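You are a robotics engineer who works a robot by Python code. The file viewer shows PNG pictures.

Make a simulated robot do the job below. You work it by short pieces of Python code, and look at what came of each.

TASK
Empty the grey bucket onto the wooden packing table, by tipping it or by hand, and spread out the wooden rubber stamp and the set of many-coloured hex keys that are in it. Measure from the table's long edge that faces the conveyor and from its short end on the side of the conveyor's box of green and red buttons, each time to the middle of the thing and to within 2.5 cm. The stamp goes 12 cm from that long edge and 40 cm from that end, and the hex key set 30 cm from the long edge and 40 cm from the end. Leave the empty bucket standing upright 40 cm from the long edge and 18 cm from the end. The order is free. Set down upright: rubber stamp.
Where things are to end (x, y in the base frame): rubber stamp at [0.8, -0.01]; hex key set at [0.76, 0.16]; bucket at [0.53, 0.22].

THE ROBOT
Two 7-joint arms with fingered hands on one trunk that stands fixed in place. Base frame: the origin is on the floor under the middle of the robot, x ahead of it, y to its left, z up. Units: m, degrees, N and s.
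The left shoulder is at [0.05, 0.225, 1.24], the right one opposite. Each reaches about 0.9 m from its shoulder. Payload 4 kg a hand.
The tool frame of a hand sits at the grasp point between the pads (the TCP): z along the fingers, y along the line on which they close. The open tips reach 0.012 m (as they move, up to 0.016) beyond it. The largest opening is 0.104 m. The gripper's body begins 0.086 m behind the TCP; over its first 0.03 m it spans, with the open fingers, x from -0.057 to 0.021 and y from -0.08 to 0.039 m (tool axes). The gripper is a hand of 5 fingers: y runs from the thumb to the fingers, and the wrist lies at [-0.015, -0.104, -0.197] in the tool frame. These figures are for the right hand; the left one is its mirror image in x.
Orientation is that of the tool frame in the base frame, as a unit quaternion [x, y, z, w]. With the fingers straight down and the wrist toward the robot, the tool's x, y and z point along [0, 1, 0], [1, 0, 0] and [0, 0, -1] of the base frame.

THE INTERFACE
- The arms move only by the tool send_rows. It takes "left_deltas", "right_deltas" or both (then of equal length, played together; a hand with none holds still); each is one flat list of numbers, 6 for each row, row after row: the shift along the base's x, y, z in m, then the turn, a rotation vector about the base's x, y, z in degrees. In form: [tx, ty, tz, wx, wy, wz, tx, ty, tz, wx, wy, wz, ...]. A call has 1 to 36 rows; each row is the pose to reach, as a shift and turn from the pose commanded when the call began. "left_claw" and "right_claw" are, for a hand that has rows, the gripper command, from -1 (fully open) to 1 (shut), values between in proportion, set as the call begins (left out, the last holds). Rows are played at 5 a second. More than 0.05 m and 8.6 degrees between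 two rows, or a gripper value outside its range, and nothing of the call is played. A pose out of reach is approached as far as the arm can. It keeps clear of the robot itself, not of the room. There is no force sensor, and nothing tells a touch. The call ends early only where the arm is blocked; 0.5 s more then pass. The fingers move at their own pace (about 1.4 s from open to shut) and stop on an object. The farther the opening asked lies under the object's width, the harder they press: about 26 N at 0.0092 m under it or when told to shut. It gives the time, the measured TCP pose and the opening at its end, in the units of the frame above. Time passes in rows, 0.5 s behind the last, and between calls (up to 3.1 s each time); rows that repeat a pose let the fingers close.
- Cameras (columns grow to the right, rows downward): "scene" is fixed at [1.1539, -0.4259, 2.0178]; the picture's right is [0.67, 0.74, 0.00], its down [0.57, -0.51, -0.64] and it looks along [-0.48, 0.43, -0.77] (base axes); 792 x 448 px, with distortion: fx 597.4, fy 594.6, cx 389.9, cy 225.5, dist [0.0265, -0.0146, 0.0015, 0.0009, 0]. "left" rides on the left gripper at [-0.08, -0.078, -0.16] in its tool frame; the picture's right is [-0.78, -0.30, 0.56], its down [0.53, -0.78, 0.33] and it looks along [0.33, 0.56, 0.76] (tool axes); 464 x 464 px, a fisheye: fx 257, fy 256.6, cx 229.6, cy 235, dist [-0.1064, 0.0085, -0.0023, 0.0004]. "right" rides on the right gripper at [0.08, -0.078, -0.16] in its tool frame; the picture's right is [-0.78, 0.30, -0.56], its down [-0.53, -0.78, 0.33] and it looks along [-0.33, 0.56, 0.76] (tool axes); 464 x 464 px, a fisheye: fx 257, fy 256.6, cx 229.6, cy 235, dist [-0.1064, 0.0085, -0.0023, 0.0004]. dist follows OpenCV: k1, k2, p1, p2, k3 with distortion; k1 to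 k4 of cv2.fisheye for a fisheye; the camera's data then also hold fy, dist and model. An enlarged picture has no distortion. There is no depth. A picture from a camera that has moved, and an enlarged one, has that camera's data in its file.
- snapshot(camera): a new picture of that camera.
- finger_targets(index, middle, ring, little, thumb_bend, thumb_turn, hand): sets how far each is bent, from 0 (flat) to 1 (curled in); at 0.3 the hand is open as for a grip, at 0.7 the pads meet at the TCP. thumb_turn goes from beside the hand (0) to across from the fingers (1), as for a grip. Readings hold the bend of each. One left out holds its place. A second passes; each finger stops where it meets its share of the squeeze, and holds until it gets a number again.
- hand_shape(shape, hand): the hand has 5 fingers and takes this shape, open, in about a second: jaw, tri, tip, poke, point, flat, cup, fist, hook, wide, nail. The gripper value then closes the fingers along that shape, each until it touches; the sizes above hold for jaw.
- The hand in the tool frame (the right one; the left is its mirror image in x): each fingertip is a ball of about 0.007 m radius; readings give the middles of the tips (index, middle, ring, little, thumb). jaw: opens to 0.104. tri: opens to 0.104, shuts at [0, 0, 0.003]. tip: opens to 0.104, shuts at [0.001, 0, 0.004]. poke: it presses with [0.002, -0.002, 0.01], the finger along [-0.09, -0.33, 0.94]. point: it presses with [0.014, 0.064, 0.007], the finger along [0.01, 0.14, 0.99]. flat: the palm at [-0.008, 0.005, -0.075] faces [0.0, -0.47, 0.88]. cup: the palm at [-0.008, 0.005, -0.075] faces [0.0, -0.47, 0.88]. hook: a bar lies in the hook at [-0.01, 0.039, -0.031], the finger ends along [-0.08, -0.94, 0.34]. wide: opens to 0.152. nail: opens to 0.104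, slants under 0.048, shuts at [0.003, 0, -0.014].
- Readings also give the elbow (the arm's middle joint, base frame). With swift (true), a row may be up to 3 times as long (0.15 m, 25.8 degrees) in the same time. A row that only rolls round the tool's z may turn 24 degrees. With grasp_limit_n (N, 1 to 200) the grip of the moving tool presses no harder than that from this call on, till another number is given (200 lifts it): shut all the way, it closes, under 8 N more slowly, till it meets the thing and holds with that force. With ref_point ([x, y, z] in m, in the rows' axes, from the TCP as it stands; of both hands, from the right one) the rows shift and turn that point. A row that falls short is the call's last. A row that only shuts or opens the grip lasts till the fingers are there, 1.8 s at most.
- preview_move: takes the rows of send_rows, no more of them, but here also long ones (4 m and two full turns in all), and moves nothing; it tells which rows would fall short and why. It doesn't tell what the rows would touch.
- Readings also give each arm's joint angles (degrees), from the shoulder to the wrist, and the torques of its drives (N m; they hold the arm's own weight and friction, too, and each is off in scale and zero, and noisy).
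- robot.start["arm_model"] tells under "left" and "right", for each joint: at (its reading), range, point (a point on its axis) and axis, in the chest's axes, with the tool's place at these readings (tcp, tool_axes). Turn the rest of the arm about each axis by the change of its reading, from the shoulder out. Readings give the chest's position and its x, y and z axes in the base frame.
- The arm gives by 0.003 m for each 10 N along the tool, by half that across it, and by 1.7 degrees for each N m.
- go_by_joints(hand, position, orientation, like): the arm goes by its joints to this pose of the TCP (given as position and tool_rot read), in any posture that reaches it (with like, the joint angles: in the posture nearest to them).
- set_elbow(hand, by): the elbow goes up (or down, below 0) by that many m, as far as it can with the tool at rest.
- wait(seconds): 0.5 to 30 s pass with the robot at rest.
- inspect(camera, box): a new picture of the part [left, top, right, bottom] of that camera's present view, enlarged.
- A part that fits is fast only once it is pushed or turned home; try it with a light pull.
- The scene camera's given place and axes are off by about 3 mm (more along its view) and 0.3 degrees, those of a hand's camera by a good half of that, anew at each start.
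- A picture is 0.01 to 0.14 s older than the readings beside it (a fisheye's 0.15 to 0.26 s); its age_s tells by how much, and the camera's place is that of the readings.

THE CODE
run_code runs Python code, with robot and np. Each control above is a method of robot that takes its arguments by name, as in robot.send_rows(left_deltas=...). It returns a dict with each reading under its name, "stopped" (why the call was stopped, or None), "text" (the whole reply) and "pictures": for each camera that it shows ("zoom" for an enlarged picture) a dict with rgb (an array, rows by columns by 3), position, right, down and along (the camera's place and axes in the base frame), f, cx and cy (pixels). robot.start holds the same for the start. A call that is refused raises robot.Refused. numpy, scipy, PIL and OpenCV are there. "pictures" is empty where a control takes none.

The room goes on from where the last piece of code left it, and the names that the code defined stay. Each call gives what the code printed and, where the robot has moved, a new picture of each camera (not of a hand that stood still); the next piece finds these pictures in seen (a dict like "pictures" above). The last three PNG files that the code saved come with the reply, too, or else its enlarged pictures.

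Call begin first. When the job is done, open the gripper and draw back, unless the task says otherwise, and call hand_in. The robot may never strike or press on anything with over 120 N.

Request:
begin()

```text
The code runs in /workdir/runs/start0.
time: 0.0
left_position: [0.5675, 0.3207, 1.1896]
left_tool_rot: [0.674, 0.739, 0.0, 0.001]
left_gripper_width: 0.1033
left_shape: jaw
left_bend: [0.3, 0.3, 0.3, 0.3, 0.3, 0.97]
left_fingertips: [[-0.005, 0.0584, 0.0021], [0.0119, 0.0583, 0.0041], [0.0285, 0.0601, 0.0008], [0.0425, 0.0573, -0.0182], [-0.0007, -0.0587, 0.0016]]
left_joint angles: [70.8, 52.5, -37.1, 104.3, 58.3, -101.6, 37.8]
left_joint torques: [12.14, 2.79, 5.95, 1.4, -0.5, 0.9, 0.02]
left_elbow: [0.2637, 0.498, 1.1816]
right_position: [0.6143, -0.1772, 1.1374]
right_tool_rot: [0.674, 0.739, 0.001, 0.0]
right_gripper_width: 0.1036
right_shape: jaw
right_bend: [0.3, 0.3, 0.3, 0.3, 0.3, 0.97]
right_fingertips: [[0.0062, 0.0583, 0.0032], [-0.0107, 0.0593, 0.0028], [-0.0279, 0.0588, 0.0007], [-0.0436, 0.0569, -0.019], [-0.001, -0.0588, 0.0027]]
right_joint angles: [78.2, 39.7, -57.5, 99.1, 56.7, -90.0, 43.7]
right_joint torques: [20.12, 0.8, 7.1, 0.64, -0.54, 0.63, 0.21]
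right_elbow: [0.3266, -0.4348, 1.1919]
chest position: [-0.0004, -0.0001, 1.2403]
chest axes: [[1.0, 0.0001, 0.0], [-0.0001, 1.0, 0.0], [0.0, 0.0, 1.0]]
at 0 s; pictures: scene, right, left
```

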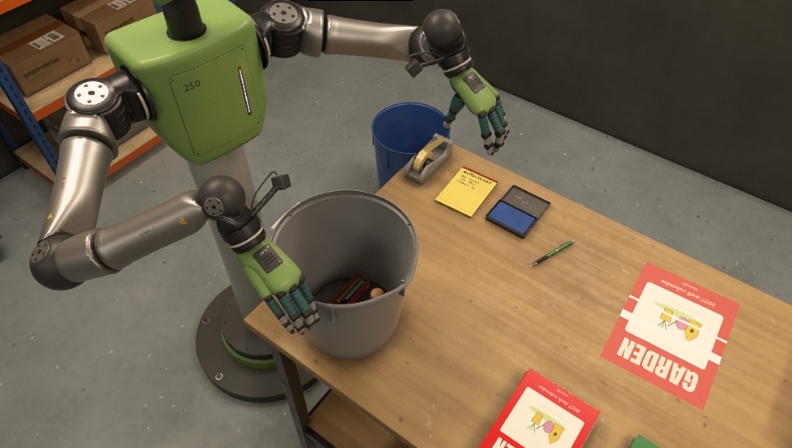

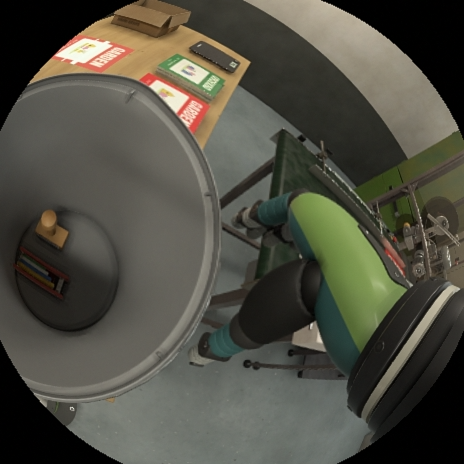

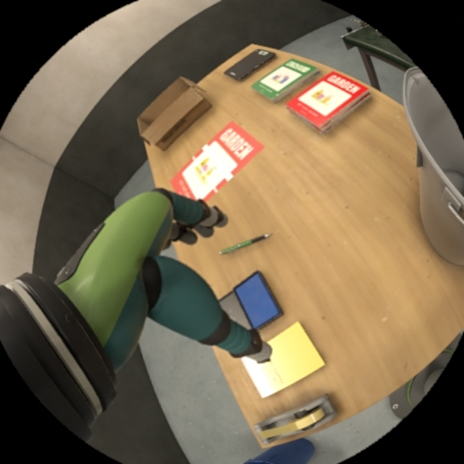

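```python
import numpy as np, cv2, json
from PIL import Image
print(robot.start.keys())
for k,v in robot.start['pictures'].items():
    print(k,{a:(b if a!='rgb' else b.shape) for a,b in v.items()})
print(json.dumps(robot.start['arm_model'],default=lambda o:o.tolist()))
r=robot.inspect(camera='scene',box=[230,150,470,380])
print(r['text'])
z1=r['pictures']['zoom']
print({a:(b if a!='rgb' else b.shape) for a,b in z1.items()})
r=robot.inspect(camera='right',box=[0,190,140,340])
z2=r['pictures']['zoom']
print({a:(b if a!='rgb' else b.shape) for a,b in z2.items()})
```

```text
dict_keys(['stopped', 'text', 'time', 'left_position', 'left_tool_rot', 'left_gripper_width', 'left_shape', 'left_bend', 'left_fingertips', 'left_joint angles', 'left_joint torques', 'left_elbow', 'right_position', 'right_tool_rot', 'right_gripper_width', 'right_shape', 'right_bend', 'right_fingertips', 'right_joint angles', 'right_joint torques', 'right_elbow', 'chest position', 'chest axes', 'pictures', 'arm_model'])
scene {'position': array([ 1.1539, -0.4259,  2.0178]), 'right': array([0.6672, 0.7449, 0.    ]), 'down': array([ 0.572 , -0.5123, -0.6406]), 'along': array([-0.4771,  0.4274, -0.7679]), 'f': 597.4, 'cx': 389.9, 'cy': 225.5, 'fy': 594.6, 'dist': array([ 0.0265, -0.0146,  0.0015,  0.0009,  0.    ]), 'model': 'radial', 'age_s': 0.027, 'rgb': (448, 792, 3)}
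right {'position': array([ 0.5302, -0.1027,  1.2984]), 'right': array([ 0.3668, -0.7452,  0.557 ]), 'down': array([-0.7236, -0.6047, -0.3325]), 'along': array([ 0.5846, -0.2811, -0.761 ]), 'f': 257.0, 'cx': 229.6, 'cy': 235.0, 'fy': 256.6, 'dist': array([-0.1064,  0.0085, -0.0023,  0.0004]), 'model': 'fisheye', 'age_s': 0.201, 'rgb': (464, 464, 3)}
left {'position': array([0.4982, 0.235 , 1.3513]), 'right': array([-0.2238, -0.8008, -0.5555]), 'down': array([-0.8228,  0.4608, -0.3327]), 'along': array([ 0.5225,  0.3826, -0.762 ]), 'f': 257.0, 'cx': 229.6, 'cy': 235.0, 'fy': 256.6, 'dist': array([-0.1064,  0.0085, -0.0023,  0.0004]), 'model': 'fisheye', 'age_s': 0.2, 'rgb': (464, 464, 3)}
{"left": {"at": [70.76, 52.49, -37.11, 104.3, 58.3, -101.59, 37.81], "range": [[-66.0, 170.0], [-23.0, 147.0], [-147.0, 147.0], [2.0, 144.0], [-164.0, 164.0], [-115.0, 115.0], [-172.0, 172.0]], "point": [[0.05, 0.155, 0.0], [0.05, 0.225, 0.0], [0.1104, 0.3083, -0.0211], [0.2655, 0.4953, -0.0583], [0.3383, 0.4506, 0.0069], [0.4619, 0.3268, 0.1474], [0.4948, 0.3298, 0.1035]], "axis": [[0.0, -1.0, 0.0], [0.3296, 0.0, 0.9441], [-0.5748, -0.7933, 0.2007], [0.3985, -0.4855, -0.7781], [-0.5507, 0.5518, -0.6263], [-0.4147, -0.832, -0.3685], [-0.599, -0.0552, 0.7988]], "slides": [false, false, false, false, false, false, false], "tcp": [0.5672, 0.3214, -0.0499], "tool_axes": [[-0.0923, 0.9957, -0.0004], [0.9957, 0.0923, -0.0003], [-0.0003, -0.0005, -1.0]]}, "right": {"at": [78.17, 39.66, -57.47, 99.06, 56.74, -90.05, 43.74], "range": [[-66.0, 170.0], [-23.0, 147.0], [-147.0, 147.0], [2.0, 144.0], [-164.0, 164.0], [-115.0, 115.0], [-172.0, 172.0]], "point": [[0.05, -0.155, 0.0], [0.05, -0.225, 0.0], [0.1291, -0.292, -0.0166], [0.3265, -0.4354, -0.0469], [0.3973, -0.3677, -0.0027], [0.5118, -0.2013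, 0.095], [0.5447, -0.1982, 0.0511]], "axis": [[0.0, -1.0, 0.0], [-0.205, 0.0, -0.9788], [0.7535, -0.6383, -0.1578], [-0.163, -0.4139, 0.8956], [0.5104, 0.7414, 0.4356], [0.6166, -0.6686, 0.4156], [0.599, 0.0558, -0.7988]], "slides": [false, false, false, false, false, false, false], "tcp": [0.6143, -0.1767, -0.1023], "tool_axes": [[-0.0923, 0.9957, 0.0004], [0.9957, 0.0923, -0.0003], [-0.0003, 0.0003, -1.0]]}}
1.94 times; it has an f, cx and cy of its own
{'position': array([ 1.1539, -0.4259,  2.0178]), 'right': array([0.6672, 0.7449, 0.    ]), 'down': array([ 0.572 , -0.5123, -0.6406]), 'along': array([-0.4771,  0.4274, -0.7679]), 'f': 1158.4, 'cx': 473.2, 'cy': 147.0, 'age_s': 0.027, 'rgb': (447, 792, 3)}
{'position': array([ 0.5302, -0.1027,  1.2984]), 'right': array([ 0.3668, -0.7452,  0.557 ]), 'down': array([-0.7236, -0.6047, -0.3325]), 'along': array([ 0.5846, -0.2811, -0.761 ]), 'f': 189.1, 'cx': 405.3, 'cy': 58.4, 'age_s': 0.201, 'rgb': (464, 464, 3)}
at 0 s; pictures: 002_zoom.png, 003_zoom.png
```

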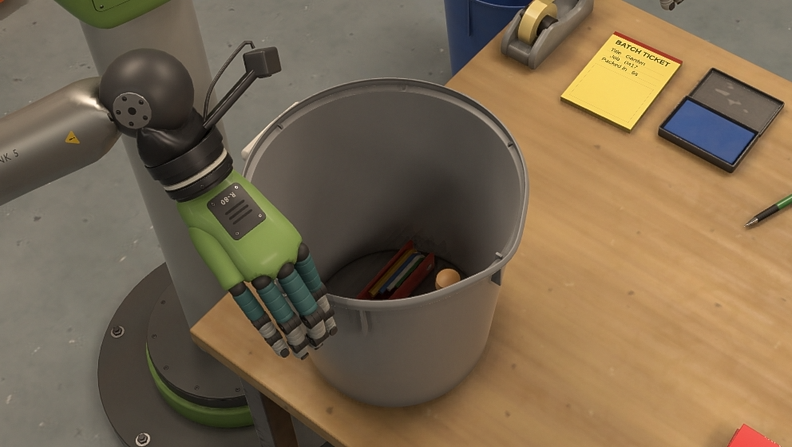

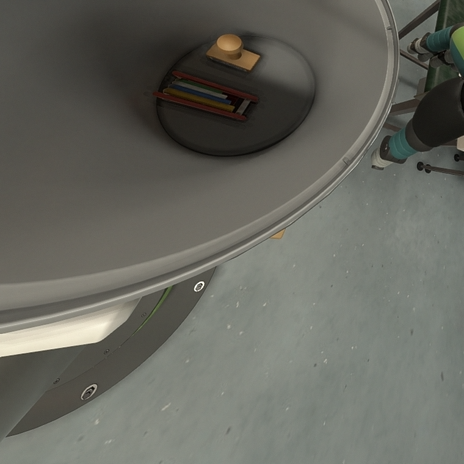

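```python
from scipy.spatial.transform import Rotation as Rot
def cam_R(c): return np.array([c['right'],c['down'],c['along']]).T
def ray(c,u,v):
    fy=c.get('fy',c['f'])
    K=np.array([[c['f'],0,c['cx']],[0,fy,c['cy']],[0,0,1.]])
    m=c.get('model')
    p=np.array([[[u,v]]],float)
    if m=='fisheye':
        xd=(u-c['cx'])/c['f']; yd=(v-c['cy'])/fy
        td=np.hypot(xd,yd); k=c['dist']; t=td
        for _ in range(30):
            f=t*(1+k[0]*t**2+k[1]*t**4+k[2]*t**6+k[3]*t**8)-td
            df=1+3*k[0]*t**2+5*k[1]*t**4+7*k[2]*t**6+9*k[3]*t**8
            t-=f/df
        d=np.array([xd/td*np.sin(t),yd/td*np.sin(t),np.cos(t)])
    elif m=='radial':
        x=cv2.undistortPoints(p,K,np.array(c['dist']))[0,0]; d=np.array([x[0],x[1],1])
    else:
        d=np.array([(u-c['cx'])/c['f'],(v-c['cy'])/fy,1])
    d=cam_R(c)@d
    return np.array(c['position'],float),d/np.linalg.norm(d)
def proj(c,P):
    P=np.atleast_2d(np.array(P,float))
    q=(P-c['position'])@cam_R(c)
    fy=c.get('fy',c['f']); m=c.get('model')
    if m=='fisheye':
        r=np.hypot(q[:,0],q[:,1]); t=np.arctan2(r,q[:,2]); k=c['dist']
        td=t*(1+k[0]*t**2+k[1]*t**4+k[2]*t**6+k[3]*t**8)
        x=q[:,0]/r*td; y=q[:,1]/r*td
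    else:
        x=q[:,0]/q[:,2]; y=q[:,1]/q[:,2]
        if m=='radial':
            k1,k2,p1,p2,k3=c['dist']; r2=x*x+y*y; s=1+k1*r2+k2*r2**2+k3*r2**3
            x,y=x*s+2*p1*x*y+p2*(r2+2*x*x), y*s+p1*(r2+2*y*y)+2*p2*x*y
    return np.stack([x*c['f']+c['cx'],y*fy+c['cy']],1)
def onz(c,u,v,z):
    o,d=ray(c,u,v); return o+d*(z-o[2])/d[2]
def tri(*obs):
    A=np.zeros((3,3));b=np.zeros(3);rs=[]
    for c,u,v in obs:
        o,d=ray(c,u,v);M=np.eye(3)-np.outer(d,d);A+=M;b+=M@o;rs.append((o,M))
    P=np.linalg.solve(A,b)
    return P,[round(float(np.linalg.norm(M@(P-o))),4) for o,M in rs]
np.set_printoptions(precision=4,suppress=True)
S0=robot.start['pictures']
def up(c,box,s,name):
    im=Image.fromarray(c['rgb']).crop(box); im=im.resize((im.width*s,im.height*s),Image.BICUBIC); im.save(name)
z3=robot.inspect(camera='scene',box=[380,110,620,290])['pictures']['zoom']
z4=robot.inspect(camera='left',box=[200,210,360,440])['pictures']['zoom']
z5=robot.inspect(camera='right',box=[10,200,90,310])['pictures']['zoom']
```

```text
at 0 s; pictures: 004_zoom.png, 005_zoom.png, 006_zoom.png
```

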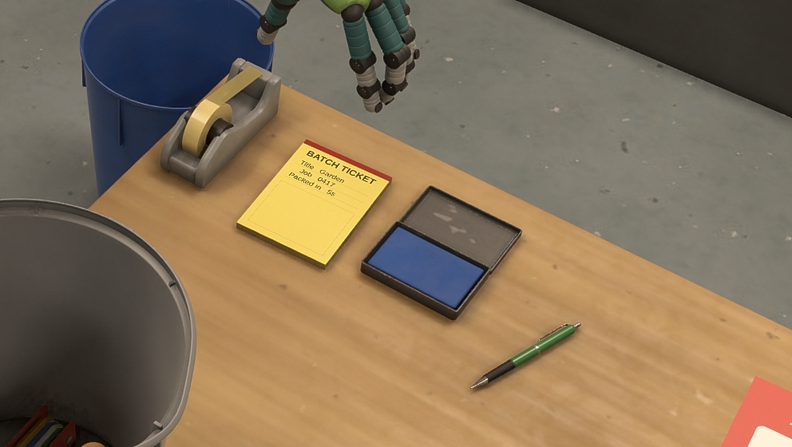

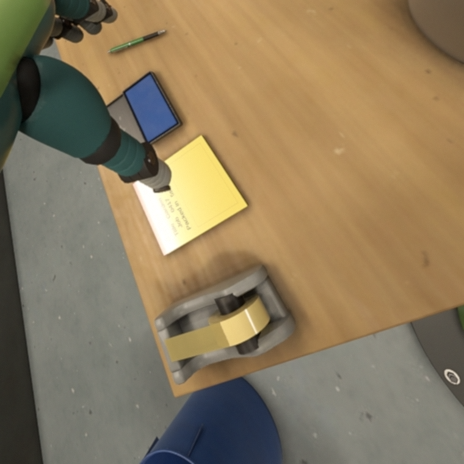

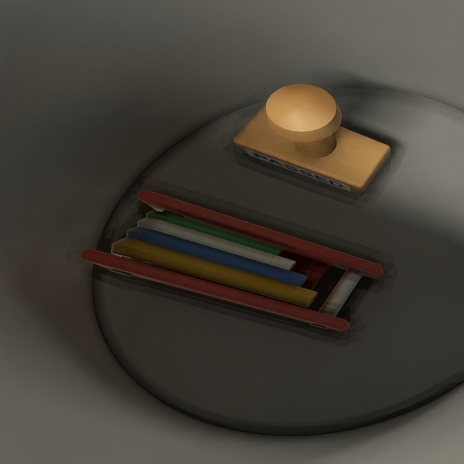

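```python
print('pen tip',tri((z3,472,388),(z4,166,31)))
print('pen end',tri((z3,580,324),(z4,110,52)))
print('pad',tri((z3,237,224),(z4,247,206)))
print('pad',tri((z3,325,265),(z4,201,136)))
print('knob',tri((z1,448,277),(z5,301,107)))
sc=S0['scene']
for z in (0.72,0.74,0.76,0.78,0.8):
    print(z,onz(z1,191,331,z),onz(z4,176,397,z),onz(z3,88,208,z),onz(sc,791,311,z),onz(sc,410,446,z))
up(sc,(230,170,450,380),4,'a.png')
up(S0['left'],(330,30,464,290),4,'b.png')
up(S0['right'],(0,50,240,420),3,'c.png')
```

```text
pen tip (array([0.7619, 0.3683, 0.8847]), [0.0021, 0.0021])
pen end (array([0.7825, 0.5029, 0.8855]), [0.0009, 0.0009])
pad (array([0.4634, 0.3506, 0.8822]), [0.0014, 0.0014])
pad (array([0.5648, 0.3755, 0.8861]), [0.0018, 0.0018])
knob (array([0.6135, 0.0229, 0.9563]), [0.0016, 0.0016])
0.72 [ 0.3349 -0.1803  0.72  ] [0.2139 0.6298 0.72  ] [0.2265 0.3454 0.72  ] [1.2247 0.858  0.72  ] [ 0.8389 -0.0857  0.72  ]
0.74 [ 0.3476 -0.1841  0.74  ] [0.2229 0.6173 0.74  ] [0.2408 0.3335 0.74  ] [1.2236 0.8382 0.74  ] [ 0.8437 -0.091   0.74  ]
0.76 [ 0.3602 -0.1879  0.76  ] [0.2319 0.6048 0.76  ] [0.2551 0.3216 0.76  ] [1.2225 0.8184 0.76  ] [ 0.8486 -0.0962  0.76  ]
0.78 [ 0.3728 -0.1917  0.78  ] [0.2409 0.5923 0.78  ] [0.2694 0.3098 0.78  ] [1.2214 0.7986 0.78  ] [ 0.8534 -0.1014  0.78  ]
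0.8 [ 0.3854 -0.1955  0.8   ] [0.2499 0.5798 0.8   ] [0.2836 0.2979 0.8   ] [1.2203 0.7788 0.8   ] [ 0.8583 -0.1067  0.8   ]
at 0 s; pictures: a.png, b.png, c.png
```

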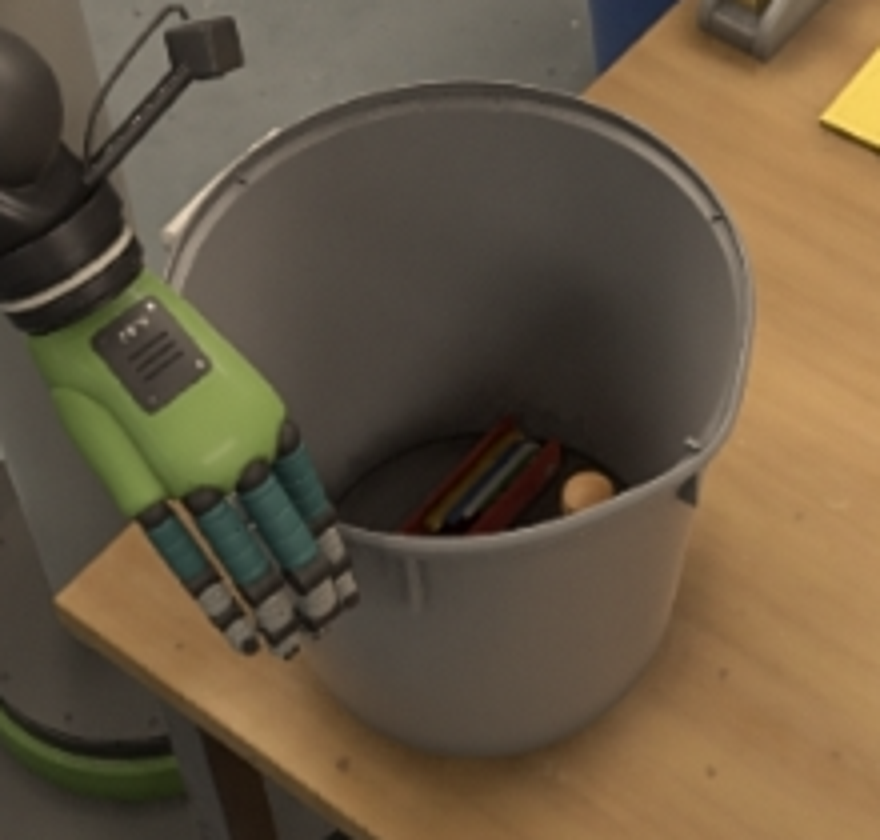

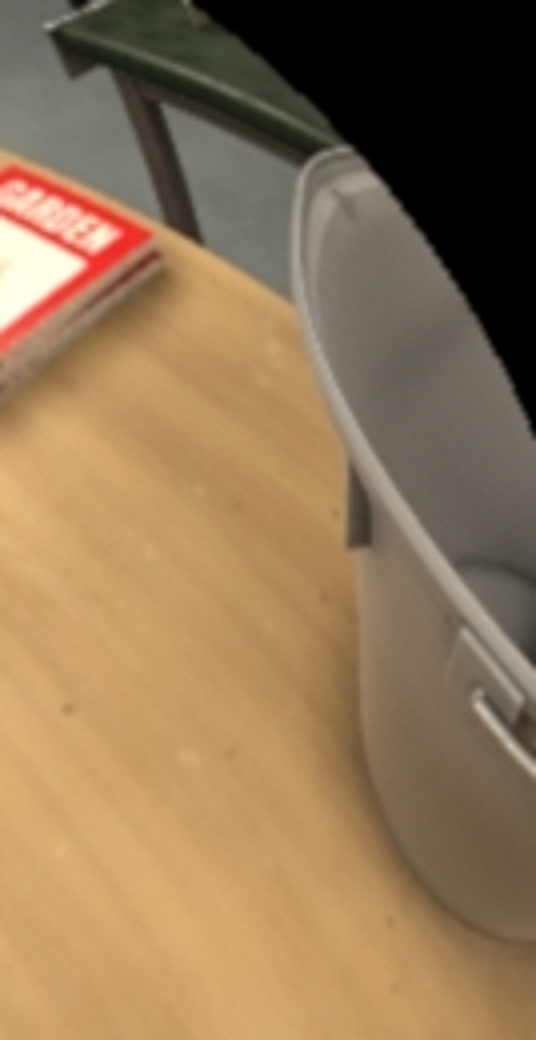

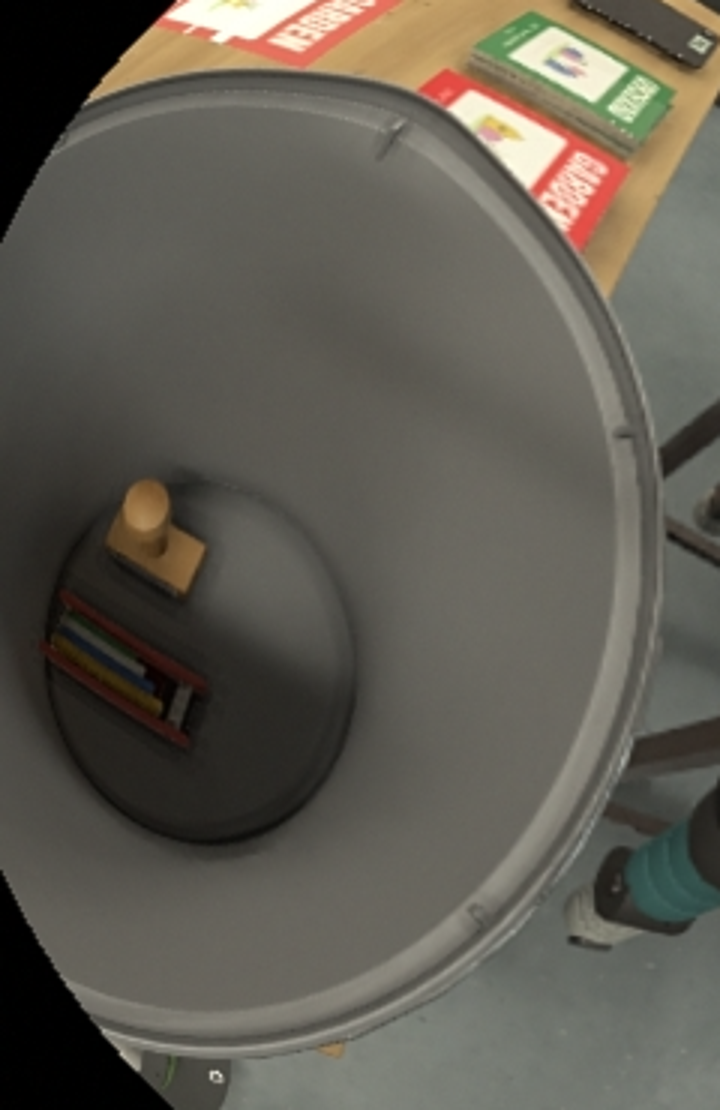

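```python
from scipy.optimize import least_squares
ZT=0.878
print('corner near right',onz(z1,191,331,ZT),'near left',onz(z4,176,397,ZT))
print('end edge',onz(z3,88,208,ZT),onz(z4,463,306,ZT))
print('long edge',onz(sc,410,446,ZT),onz(z1,352,446,ZT))
print('far edge',onz(sc,791,311,ZT),onz(z3,284,86,ZT),onz(z3,791,331,ZT))
rc=S0['right']
rim=[(z1,u,v) for u,v in [(382,78),(440,87),(490,113),(520,150),(529,190),(400,307),(340,304),(270,122),(320,90),(247,160)]]
rim+=[(rc,u/3,50+v/3) for u,v in [(200,70),(100,95),(645,400),(665,560),(640,740),(560,890),(430,1005),(260,1055)]]
def fitc(pts,x0):
    def f(p): return [np.hypot(*(onz(c,u,v,p[2])[:2]-p[:2]))-p[3] for c,u,v in pts]
    s=least_squares(f,x0); return s.x,s.fun
print(fitc(rim,[0.55,0,1.13,0.14]))
bot=[(z5,u,v) for u,v in [(92,290),(115,350),(180,405),(280,433),(370,423),(460,385),(130,185),(200,125),(420,92)]]+[(rc,u/3,50+v/3) for u,v in [(355,680),(320,780),(330,570),(270,500)]]+[(z1,u,v) for u,v in [(330,277),(355,257),(385,248)]]
print(fitc(bot,[0.55,0,0.89,0.1]))
ob=[(z1,u,v) for u,v in [(320,372),(350,397),(395,407),(440,396),(472,367)]]
print([onz(c,u,v,ZT) for c,u,v in ob])
for n,(u,v) in dict(h1=(85,255),h2=(348,326),h3=(381,271),h4=(142,197)).items(): print(n,onz(z5,u,v,0.91))
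for n,(u,v) in dict(h1=(234,141),h2=(361,190),h3=(391,149)).items(): print(n,onz(z5,u,v,0.905))
print(tri((z5,85,255),(z1,411,242)),tri((z5,142,197),(z1,433,257)))
```

```text
corner near right [ 0.4346 -0.2102  0.878 ] near left [0.285 0.531 0.878]
end edge [0.3394 0.2515 0.878 ] [0.3504 0.196  0.878 ]
long edge [ 0.8772 -0.1271  0.878 ] [ 0.6663 -0.1606  0.878 ]
far edge [1.2161 0.7017 0.878 ] [0.3452 0.5405 0.878 ] [0.9234 0.6572 0.878 ]
(array([ 0.5871, -0.0324,  1.1445,  0.1384]), array([-0.0016, -0.0044, -0.0035, -0.0015,  0.0001,  0.0028,  0.002 ,
        0.0021,  0.0011, -0.0008,  0.0039,  0.0055, -0.005 , -0.0045,
       -0.0009,  0.0009,  0.002 ,  0.0018]))
(array([ 0.5853, -0.0277,  0.886 ,  0.1021]), array([ 0.0002, -0.0005, -0.0008,  0.0008,  0.001 ,  0.0022, -0.0006,
       -0.0003,  0.0013, -0.0012, -0.002 , -0.0009,  0.0011, -0.0002,
        0.0009, -0.0008]))
[array([ 0.5737, -0.1329,  0.878 ]), array([ 0.6198, -0.127 ,  0.878 ]), array([ 0.6616, -0.0982,  0.878 ]), array([ 0.6841, -0.0534,  0.878 ]), array([ 0.6809, -0.0039,  0.878 ])]
h1 [0.5207 0.0457 0.91  ]
h2 [ 0.5433 -0.0572  0.91  ]
h3 [ 0.5732 -0.0499  0.91  ]
h4 [0.5508 0.0515 0.91  ]
h1 [0.5932 0.0498 0.905 ]
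h2 [ 0.6048 -0.0106  0.905 ]
h3 [ 0.6332 -0.0047  0.905 ]
(array([0.5204, 0.0459, 0.9031]), [0.0023, 0.0023]) (array([0.5512, 0.0535, 0.8985]), [0.0025, 0.0025])
at 0 s; pictures: none, as the robot has not moved
```

```python
AM=robot.start['arm_model']; CH=np.array([0,0,1.24])
def fk(h,q):
    m=AM[h]; R=np.eye(3); t=np.zeros(3); pts=[]; Rs=[]
    for i in range(7):
        a=np.array(m['axis'][i]); a=a/np.linalg.norm(a); p=np.array(m['point'][i])
        pts.append(R@p+t+CH)
        Ri=Rot.from_rotvec(a*np.radians(q[i]-m['at'][i])).as_matrix()
        t=R@(p-Ri@p)+t; R=R@Ri; Rs.append(R)
    T=Rot.from_matrix(np.array(m['tool_axes']).T).as_matrix()
    return R@np.array(m['tcp'])+t+CH, R@T, np.array(pts)
last=robot.start
def pose(h,r=None):
    r=r or last
    return np.array(r[h+'_position']),Rot.from_quat(r[h+'_tool_rot']).as_matrix()
cmd={h:pose(h) for h in ('left','right')}
def rep(r,hs=('left','right')):
    global last
    last=r
    print('t',r['time'],'stopped',r['stopped'])
    for h in hs:
        p,R=pose(h,r)
        print(h,p,'err',(p-cmd[h][0])*1000,'ang %.1f'%np.degrees(Rot.from_matrix(R@cmd[h][1].T).magnitude()),'w',r[h+'_gripper_width'],'q',r[h+'_joint angles'],'elb',r[h+'_elbow'],'tq',r[h+'_joint torques'])
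def rows_to(h,way,step=0.03,astep=6,n=None):
    p0,R0=cmd[h]; out=[]; pp,RR=p0,R0
    for p,R in way:
        p=np.array(p,float); R=RR if R is None else R
        rv=Rot.from_matrix(R@RR.T).as_rotvec()
        k=n or max(1,int(np.ceil(max(np.linalg.norm(p-pp)/step,np.degrees(np.linalg.norm(rv))/astep))))
        for i in range(1,k+1):
            s=i/k; Ri=Rot.from_rotvec(rv*s).as_matrix()@RR
            out.append(list(pp+(p-pp)*s-p0)+list(np.degrees(Rot.from_matrix(Ri@R0.T).as_rotvec())))
        pp,RR=p,R
    return out,(pp,RR)
def flat(rows): return [float(x) for r in rows for x in r]
def move(h,p,R=None,step=0.03,astep=6,claw=None,hold=0,quiet=False,**kw):
    rows,end=rows_to(h,[(p,R)],step,astep); rows+= [rows[-1]]*hold
    a={h+'_deltas':flat(rows)}
    if claw is not None: a[h+'_claw']=claw
    r=robot.send_rows(**a,**kw); cmd[h]=end
    global last; last=r
    if not quiet or r['stopped']: rep(r,(h,))
    if r['stopped']: print(r['text']); cmd[h]=pose(h,r)
    return r
def grip(h,claw,n=1,**kw):
    r=robot.send_rows(**{h+'_deltas':[0.]*6*n,h+'_claw':claw},**kw); rep(r,(h,))
    print('bend',r[h+'_bend'],'tips',r[h+'_fingertips']); return r
R0=np.array([[0,1,0],[1,0,0],[0,0,-1.]]).T
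def ori(yaw,pitch=0,roll=0):
    # yaw about base z; pitch about tool x (+: wrist comes over the TCP); roll about tool y
    return Rot.from_euler('z',yaw,degrees=True).as_matrix()@R0@Rot.from_euler('y',roll,degrees=True).as_matrix()@Rot.from_euler('x',pitch,degrees=True).as_matrix()
print(ori(0,28)@np.array([-0.015,-0.104,-0.197]), ori(0,0,20)@np.array([-0.015,-0.104,-0.197]))
move('right',[0.62,-0.20,1.27])
r=robot.hand_shape(shape='tri',hand='right'); print(r['right_bend'],r['right_fingertips'])
grip('right',0.0)
zz=robot.inspect(camera='scene',box=[180,90,380,290])['pictures']['zoom']
```

```text
[ 0.0007 -0.015   0.2228] [-0.104  -0.0815  0.18  ]
t 1.5 stopped None
right [ 0.6206 -0.1992  1.2707] err [0.6 0.8 0.7] ang 0.0 w 0.1036 q [91.8, 35.4, -52.4, 87.3, 63.2, -100.2, 35.4] elb [0.3455, -0.4139, 1.261] tq [20.3, -0.33, 6.37, 0.38, -0.5, 0.7, 0.19]
[0.31, 0.3, 0.92, 0.92, 0.3, 0.97] [[0.0083, 0.0587, 0.0029], [-0.0086, 0.0589, 0.0052], [-0.025, -0.0075, -0.0499], [-0.0355, -0.009, -0.0551], [-0.001, -0.0588, 0.0027]]
t 4.0 stopped None
right [ 0.6196 -0.1999  1.2701] err [-0.4  0.1  0.1] ang 0.0 w 0.0513 q [91.7, 35.5, -52.4, 87.4, 63.1, -100.2, 35.5] elb [0.3455, -0.4139, 1.261] tq [20.4, -0.18, 6.68, 0.49, -0.43, 0.65, 0.19]
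bend [0.5, 0.5, 0.95, 0.96, 0.51, 1.0] tips [[0.0081, 0.0329, 0.0041], [-0.0091, 0.0333, 0.0035], [-0.025, -0.0077, -0.0549], [-0.037, -0.0088, -0.0616], [0.0003, -0.0344, 0.0029]]
at 4 s; pictures: scene, right, 010_zoom.png
```

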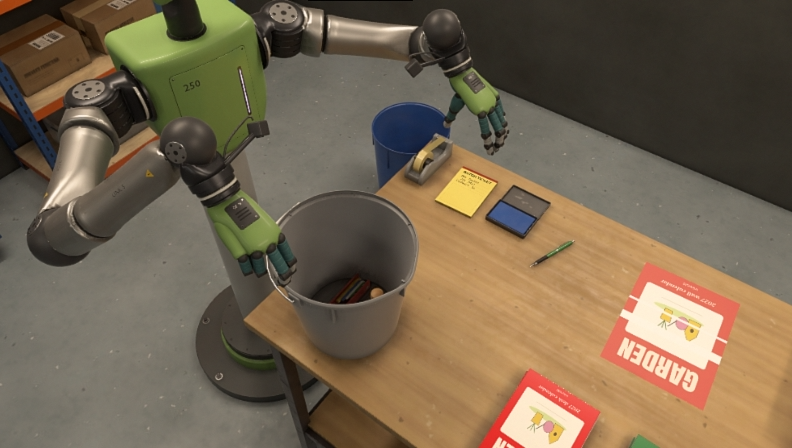

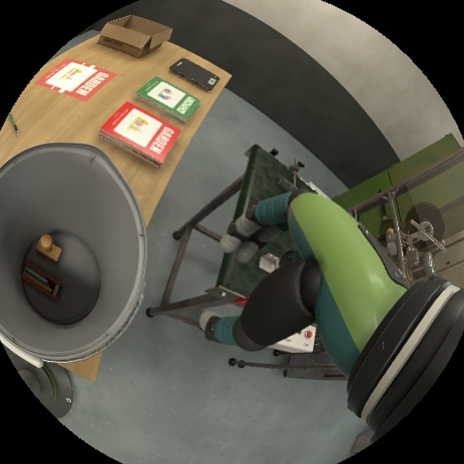

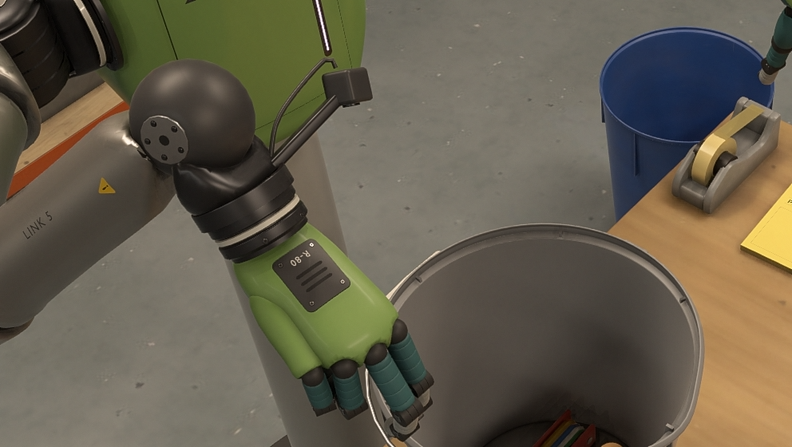

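```python
S1=dict(seen); zz1=zz; P1=pose('right')
zr1=robot.inspect(camera='right',box=[10,220,80,310])['pictures']['zoom']
rows,end=rows_to('right',[([0.68,-0.22,1.30],ori(55,0,-25))])
print(robot.preview_move(right_deltas=flat(rows))['text'])
move('right',[0.68,-0.22,1.30],ori(55,0,-25))
zz2=robot.inspect(camera='scene',box=[180,70,400,310])['pictures']['zoom']; P2=pose('right')
```

```text
every row is in reach
right fingertips at the last pose, as now bent (base frame): [[0.694, -0.189, 1.293], [0.707, -0.198, 1.3], [0.675, -0.226, 1.361], [0.681, -0.23, 1.372], [0.662, -0.248, 1.298]]
t 6.5 stopped None
right [ 0.6805 -0.2182  1.3003] err [0.5 1.8 0.3] ang 0.3 w 0.0513 q [94.9, 33.5, -52.5, 72.8, 73.0, -86.6, -28.8] elb [0.3484, -0.4076, 1.2775] tq [21.4, -0.06, 6.74, 0.79, -0.18, 1.0, 0.17]
at 6 s; pictures: scene, right, 012_zoom.png, 015_zoom.png
```

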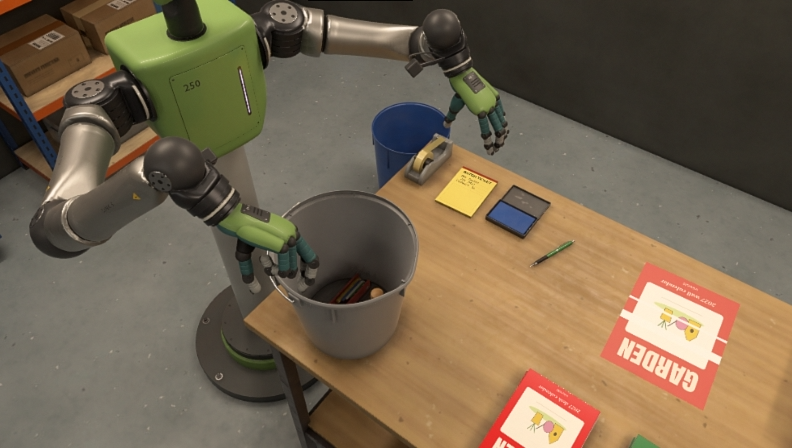

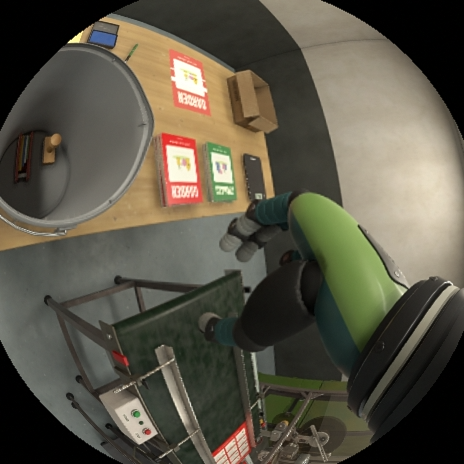

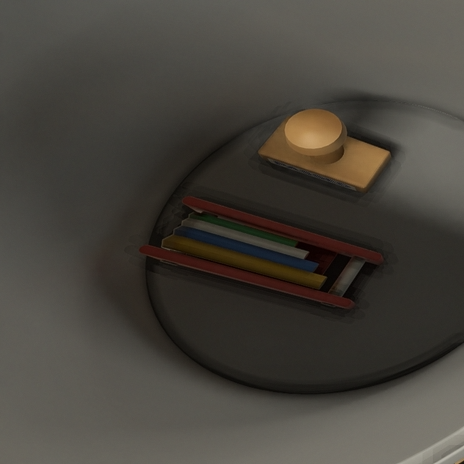

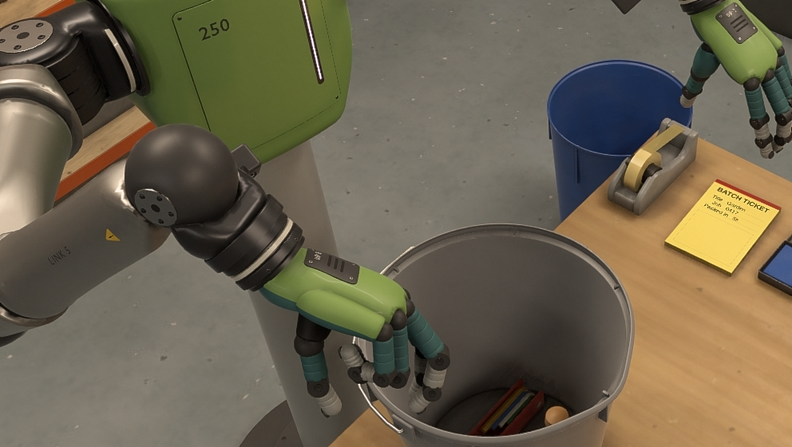

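```python
def seg(a,b,ra,rb,n):
    return [list(np.array(a)+(np.array(b)-np.array(a))*s)+[ra+(rb-ra)*s] for s in np.linspace(0,1,n)]
def hand_model(w,h='right'):
    t=w/2+0.0075
    S=[]
    # wrist and flange
    S+=[[-0.015,-0.104,-0.197,0.044]]+seg([-0.015,-0.086,-0.173],[-0.015,-0.062,-0.141],0.042,0.038,3)
    # palm
    for x in (-0.043,-0.017,0.007):
        S+=seg([x*0.8-0.003,-0.045,-0.122],[x,0.018,-0.074],0.017,0.015,5)
    # index, middle
    pip=0.036+0.28*w
    for x in (0.010,-0.009):
        S+=seg([x,0.022,-0.07],[x,pip,-0.034],0.011,0.010,4)+seg([x,pip,-0.034],[x*0.9,t,0.004],0.010,0.0075,4)
    for x in (-0.029,-0.047):
        S+=seg([x,0.018,-0.07],[x,0.018,-0.028],0.011,0.010,3)+seg([x,0.018,-0.028],[x*0.85,-0.008,-0.05],0.010,0.008,3)
    # thumb
    S+=seg([0,-0.036,-0.10],[0,-0.028-0.2*w,-0.045],0.016,0.012,4)+seg([0,-0.028-0.2*w,-0.045],[0,-t,0.003],0.011,0.0075,4)
    # camera and its stalk
    S+=[[0.085,-0.086,-0.172,0.02]]+seg([0.02,-0.075,-0.155],[0.08,-0.085,-0.17],0.008,0.008,3)
    S=np.array(S)
    if h=='left': S[:,0]*=-1
    return S
def overlay(c,Ps,name,s=1):
    im=cv2.resize(np.ascontiguousarray(c['rgb']),None,fx=s,fy=s,interpolation=cv2.INTER_CUBIC)
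    for P in Ps:
        uv=proj(c,P[:3])[0]; d=(P[:3]-c['position'])@c['along']
        cv2.circle(im,(int((uv[0]+.5)*s),int((uv[1]+.5)*s)),max(1,int(P[3]*c['f']/d*s)),(255,0,255),1)
    Image.fromarray(im).save(name)
def world(S,p,R): return np.c_[S[:,:3]@R.T+p,S[:,3]]
zr2=robot.inspect(camera='right',box=[5,120,75,195])['pictures']['zoom']
overlay(zz1,world(hand_model(0.051),*P1),'a.png',2)
overlay(zz2,world(hand_model(0.051),*P2),'b.png',2)
Image.fromarray(zr2['rgb']).resize((928,928),Image.BICUBIC).save('c.png')
print(fk('right',last['right_joint angles']))
```

```text
(array([ 0.6808, -0.2188,  1.2999]), array([[-0.7447,  0.5716,  0.3445],
       [ 0.5182,  0.8206, -0.2411],
       [-0.4205, -0.001 , -0.9073]]), array([[ 0.05  , -0.155 ,  1.24  ],
       [ 0.05  , -0.225 ,  1.24  ],
       [ 0.1372, -0.2829,  1.2474],
       [ 0.3485, -0.4049,  1.2778],
       [ 0.4268, -0.3699,  1.3426],
       [ 0.5643, -0.2647,  1.4853],
       [ 0.5983, -0.2481,  1.4454]]))
at 6 s; pictures: a.png, b.png, c.png
```

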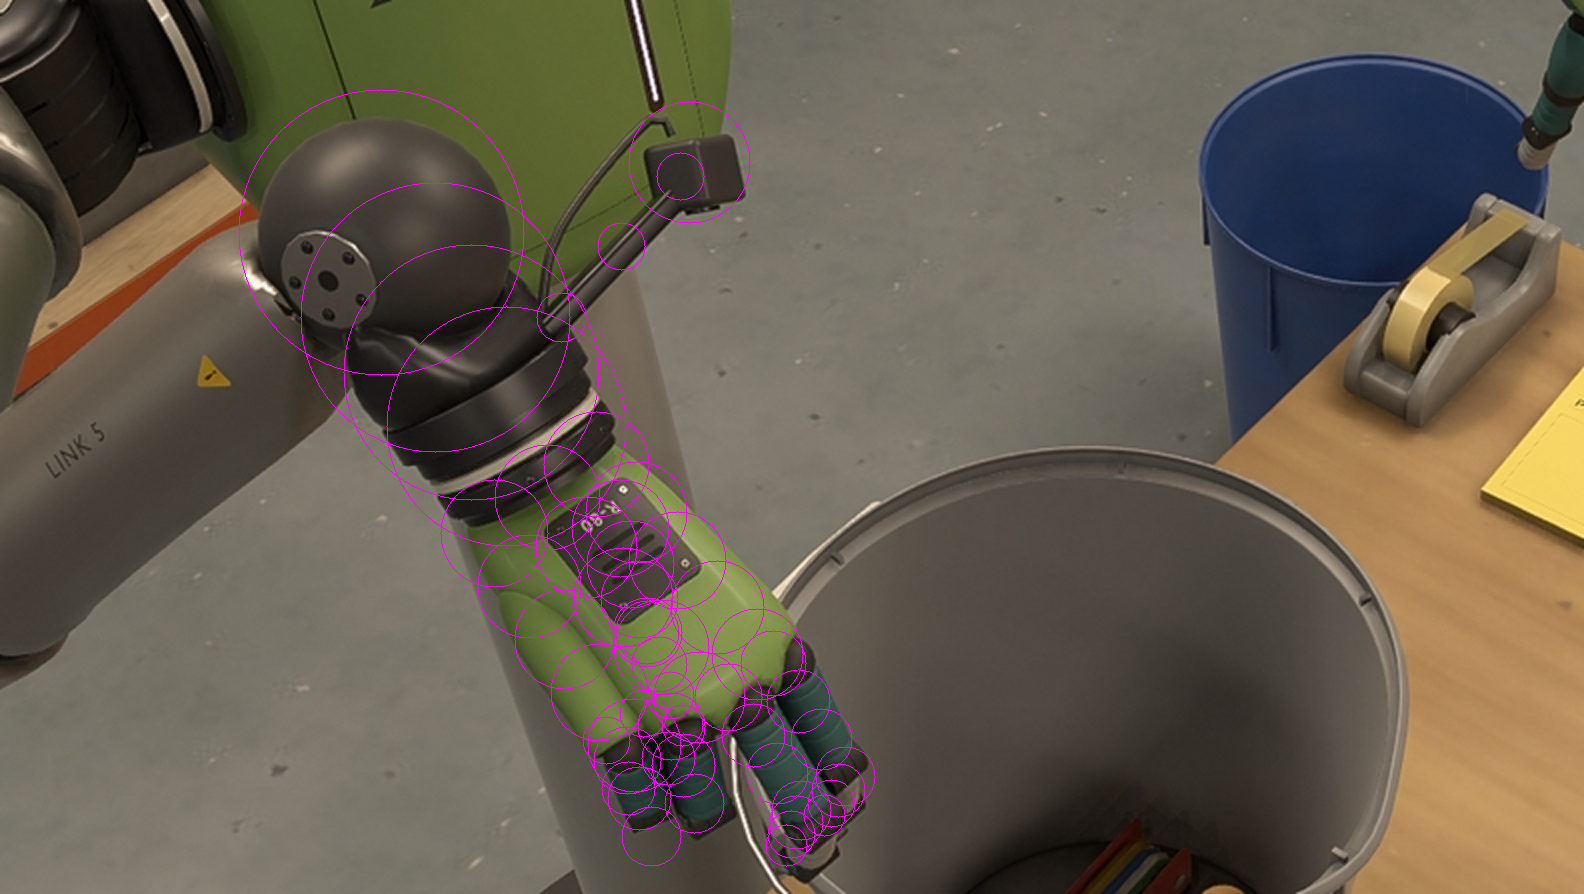

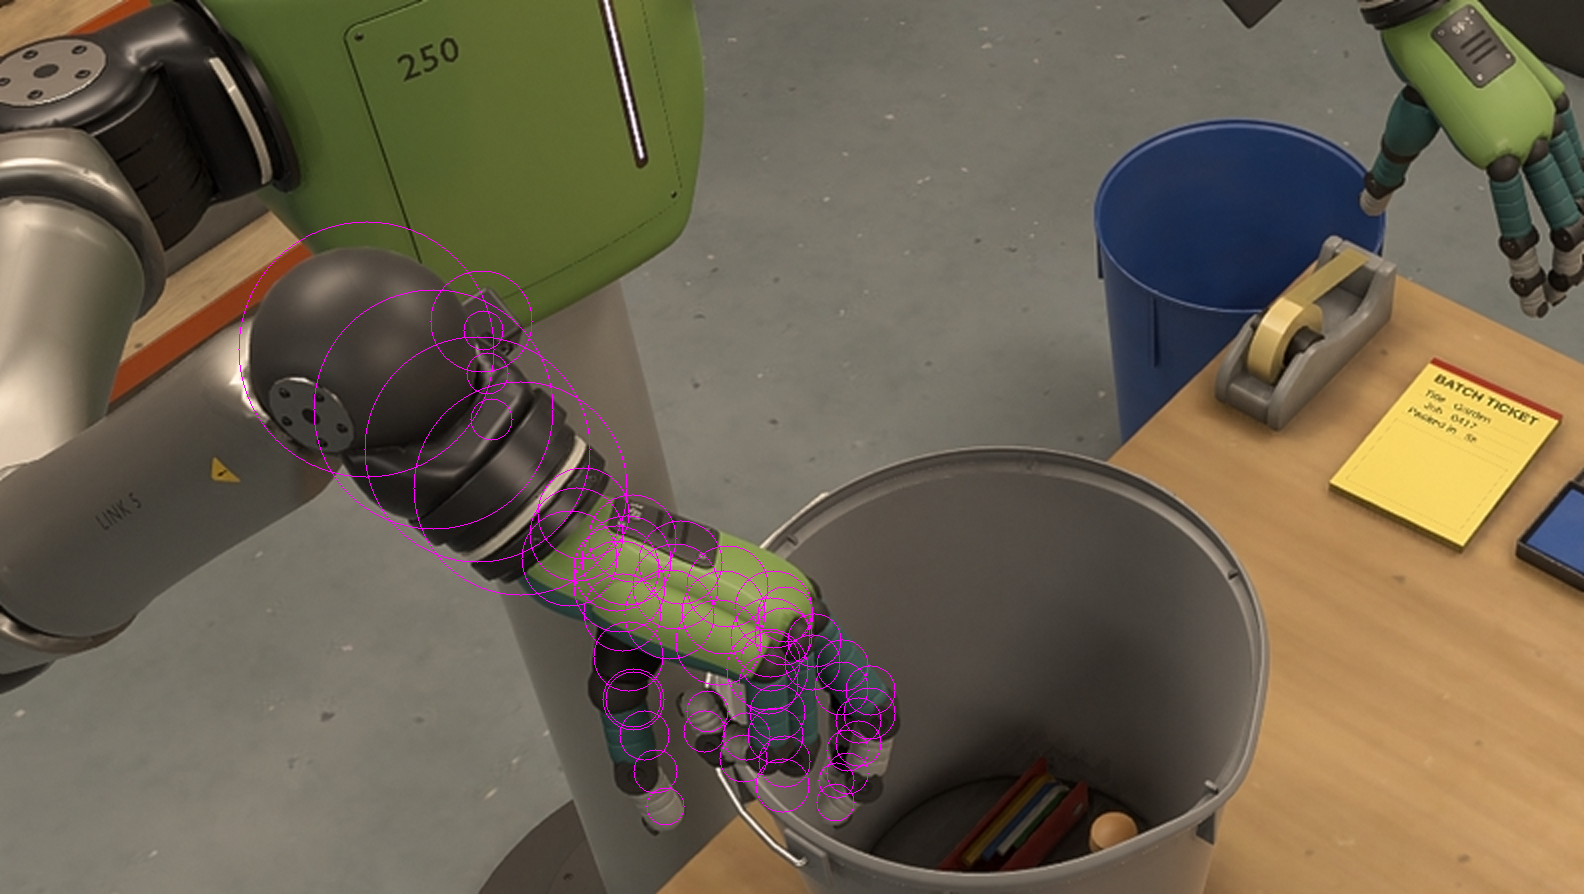

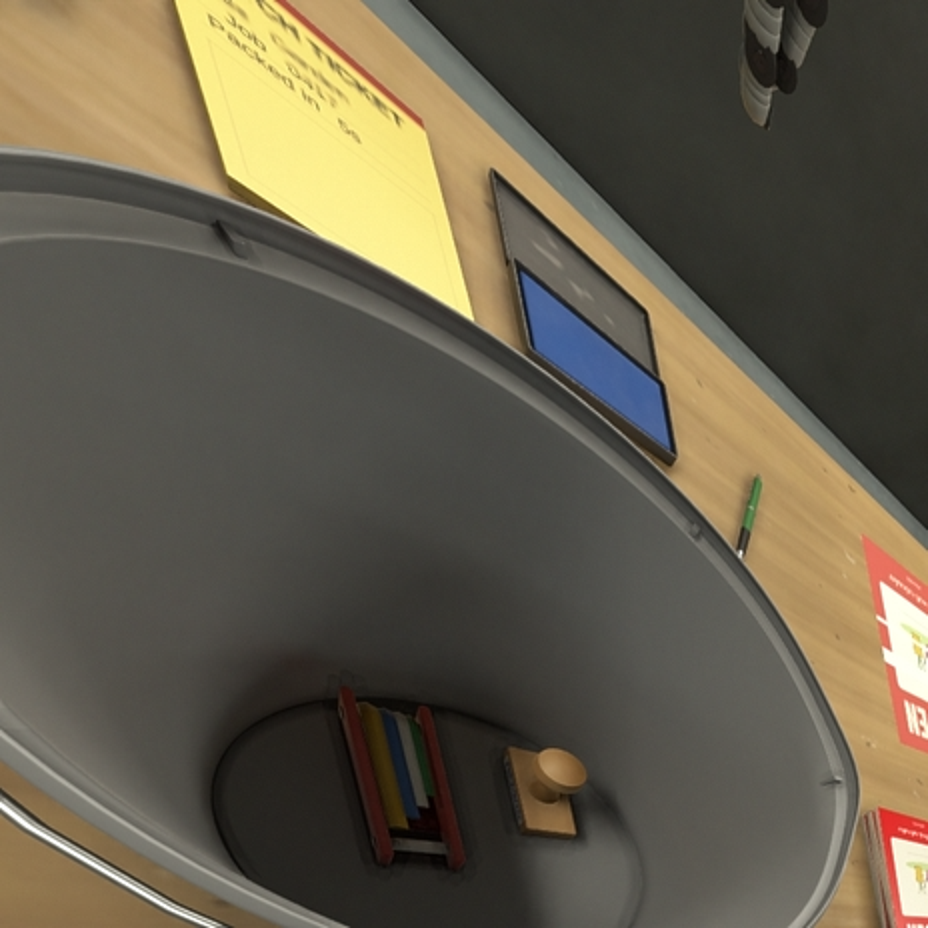

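```python
print('knob top',tri((z5,301,107),(zr1,313,129),(zr2,562/2,770/2),(z1,448,277),(zz2,557,414)))
print('base c1',tri((z5,361,190),(zr1,365,189),(zr2,526/2,830/2)))
print('base c2',tri((z5,391,149),(zr1,391,153),(zr2,576/2,835/2)))
print('base c3',tri((z5,234,141),(zr1,258,153),(zr2,508/2,746/2)))
print('hex a',tri((z5,85,255),(zr1,143,249),(zr2,346/2,690/2)))
print('hex b',tri((z5,345,325),(zr1,350,304),(zr2,385/2,858/2)))
print('hex c',tri((z5,379,270),(zr1,379,258),(zr2,457/2,862/2)))
print('hex d',tri((z5,144,197),(zr1,187,201),(zr2,424/2,709/2)))
print('knob w',onz(z5,266,107,0.955),onz(z5,337,110,0.955),onz(zr1,285,129,0.955),onz(zr1,343,130,0.955))
print('neck', onz(z5,296,146,0.915),onz(z5,335,146,0.915))
rim2=rim[:10]+[(zr2,u/2,v/2) for u,v in [(0,150),(200,185),(400,280),(600,425),(750,580),(850,750),(845,880),(0,745),(200,890)]]+rim[10:]
print(fitc(rim2,[0.55,0,1.13,0.14]))
bot2=bot+[(zr2,u/2,v/2) for u,v in [(212,800),(240,725),(300,702),(240,870),(480,720),(640,850),(638,910)]]+[(zr1,u,v) for u,v in [(146,280),(175,345),(250,387),(320,393),(400,378),(462,345),(400,99),(200,165)]]
print(fitc(bot2,[0.55,0,0.89,0.1]))
```

```text
knob top (array([0.6131, 0.0227, 0.955 ]), [0.0024, 0.0008, 0.0015, 0.0009, 0.0008])
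base c1 (array([ 0.607 , -0.0081,  0.8922]), [0.0006, 0.0004, 0.0003])
base c2 (array([ 0.634 , -0.0045,  0.9025]), [0.0004, 0.0005, 0.0001])
base c3 (array([0.5924, 0.0491, 0.9051]), [0.001, 0.0003, 0.0009])
hex a (array([0.5204, 0.0494, 0.8978]), [0.0008, 0.0006, 0.0003])
hex b (array([ 0.543 , -0.0538,  0.8896]), [0.0009, 0.0006, 0.0006])
hex c (array([ 0.5738, -0.0475,  0.8963]), [0.0011, 0.0006, 0.0009])
hex d (array([0.5512, 0.0519, 0.9068]), [0.0004, 0.0003, 0.0003])
knob w [0.6054 0.0343 0.955 ] [0.6222 0.0138 0.955 ] [0.6055 0.0333 0.955 ] [0.6216 0.012  0.955 ]
neck [0.6051 0.0258 0.915 ] [0.6156 0.0133 0.915 ]
(array([ 0.586 , -0.0319,  1.1437,  0.1396]), array([-0.0032, -0.0058, -0.0047, -0.0024, -0.0005,  0.0023,  0.0014,
        0.0005, -0.0005, -0.0022,  0.0031,  0.0044,  0.0024, -0.0021,
       -0.0034,  0.0053, -0.0008,  0.0014,  0.0032,  0.0044,  0.0055,
       -0.0044, -0.0043, -0.0011,  0.0002,  0.0009,  0.0004]))
(array([ 0.5847, -0.0283,  0.8832,  0.1031]), array([-0.0001, -0.0013, -0.0021, -0.0009, -0.0009,  0.0004, -0.0002,
        0.0005,  0.0023, -0.0021, -0.0036, -0.0008,  0.0019, -0.0005,
        0.0011, -0.0001,  0.0007,  0.0025,  0.0005,  0.0012, -0.0028,
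        0.0015, -0.001 , -0.0004,  0.0005,  0.001 ,  0.0007,  0.0019,
        0.002 ,  0.0005, -0.0023]))
at 6 s; pictures: none, as the robot has not moved
```

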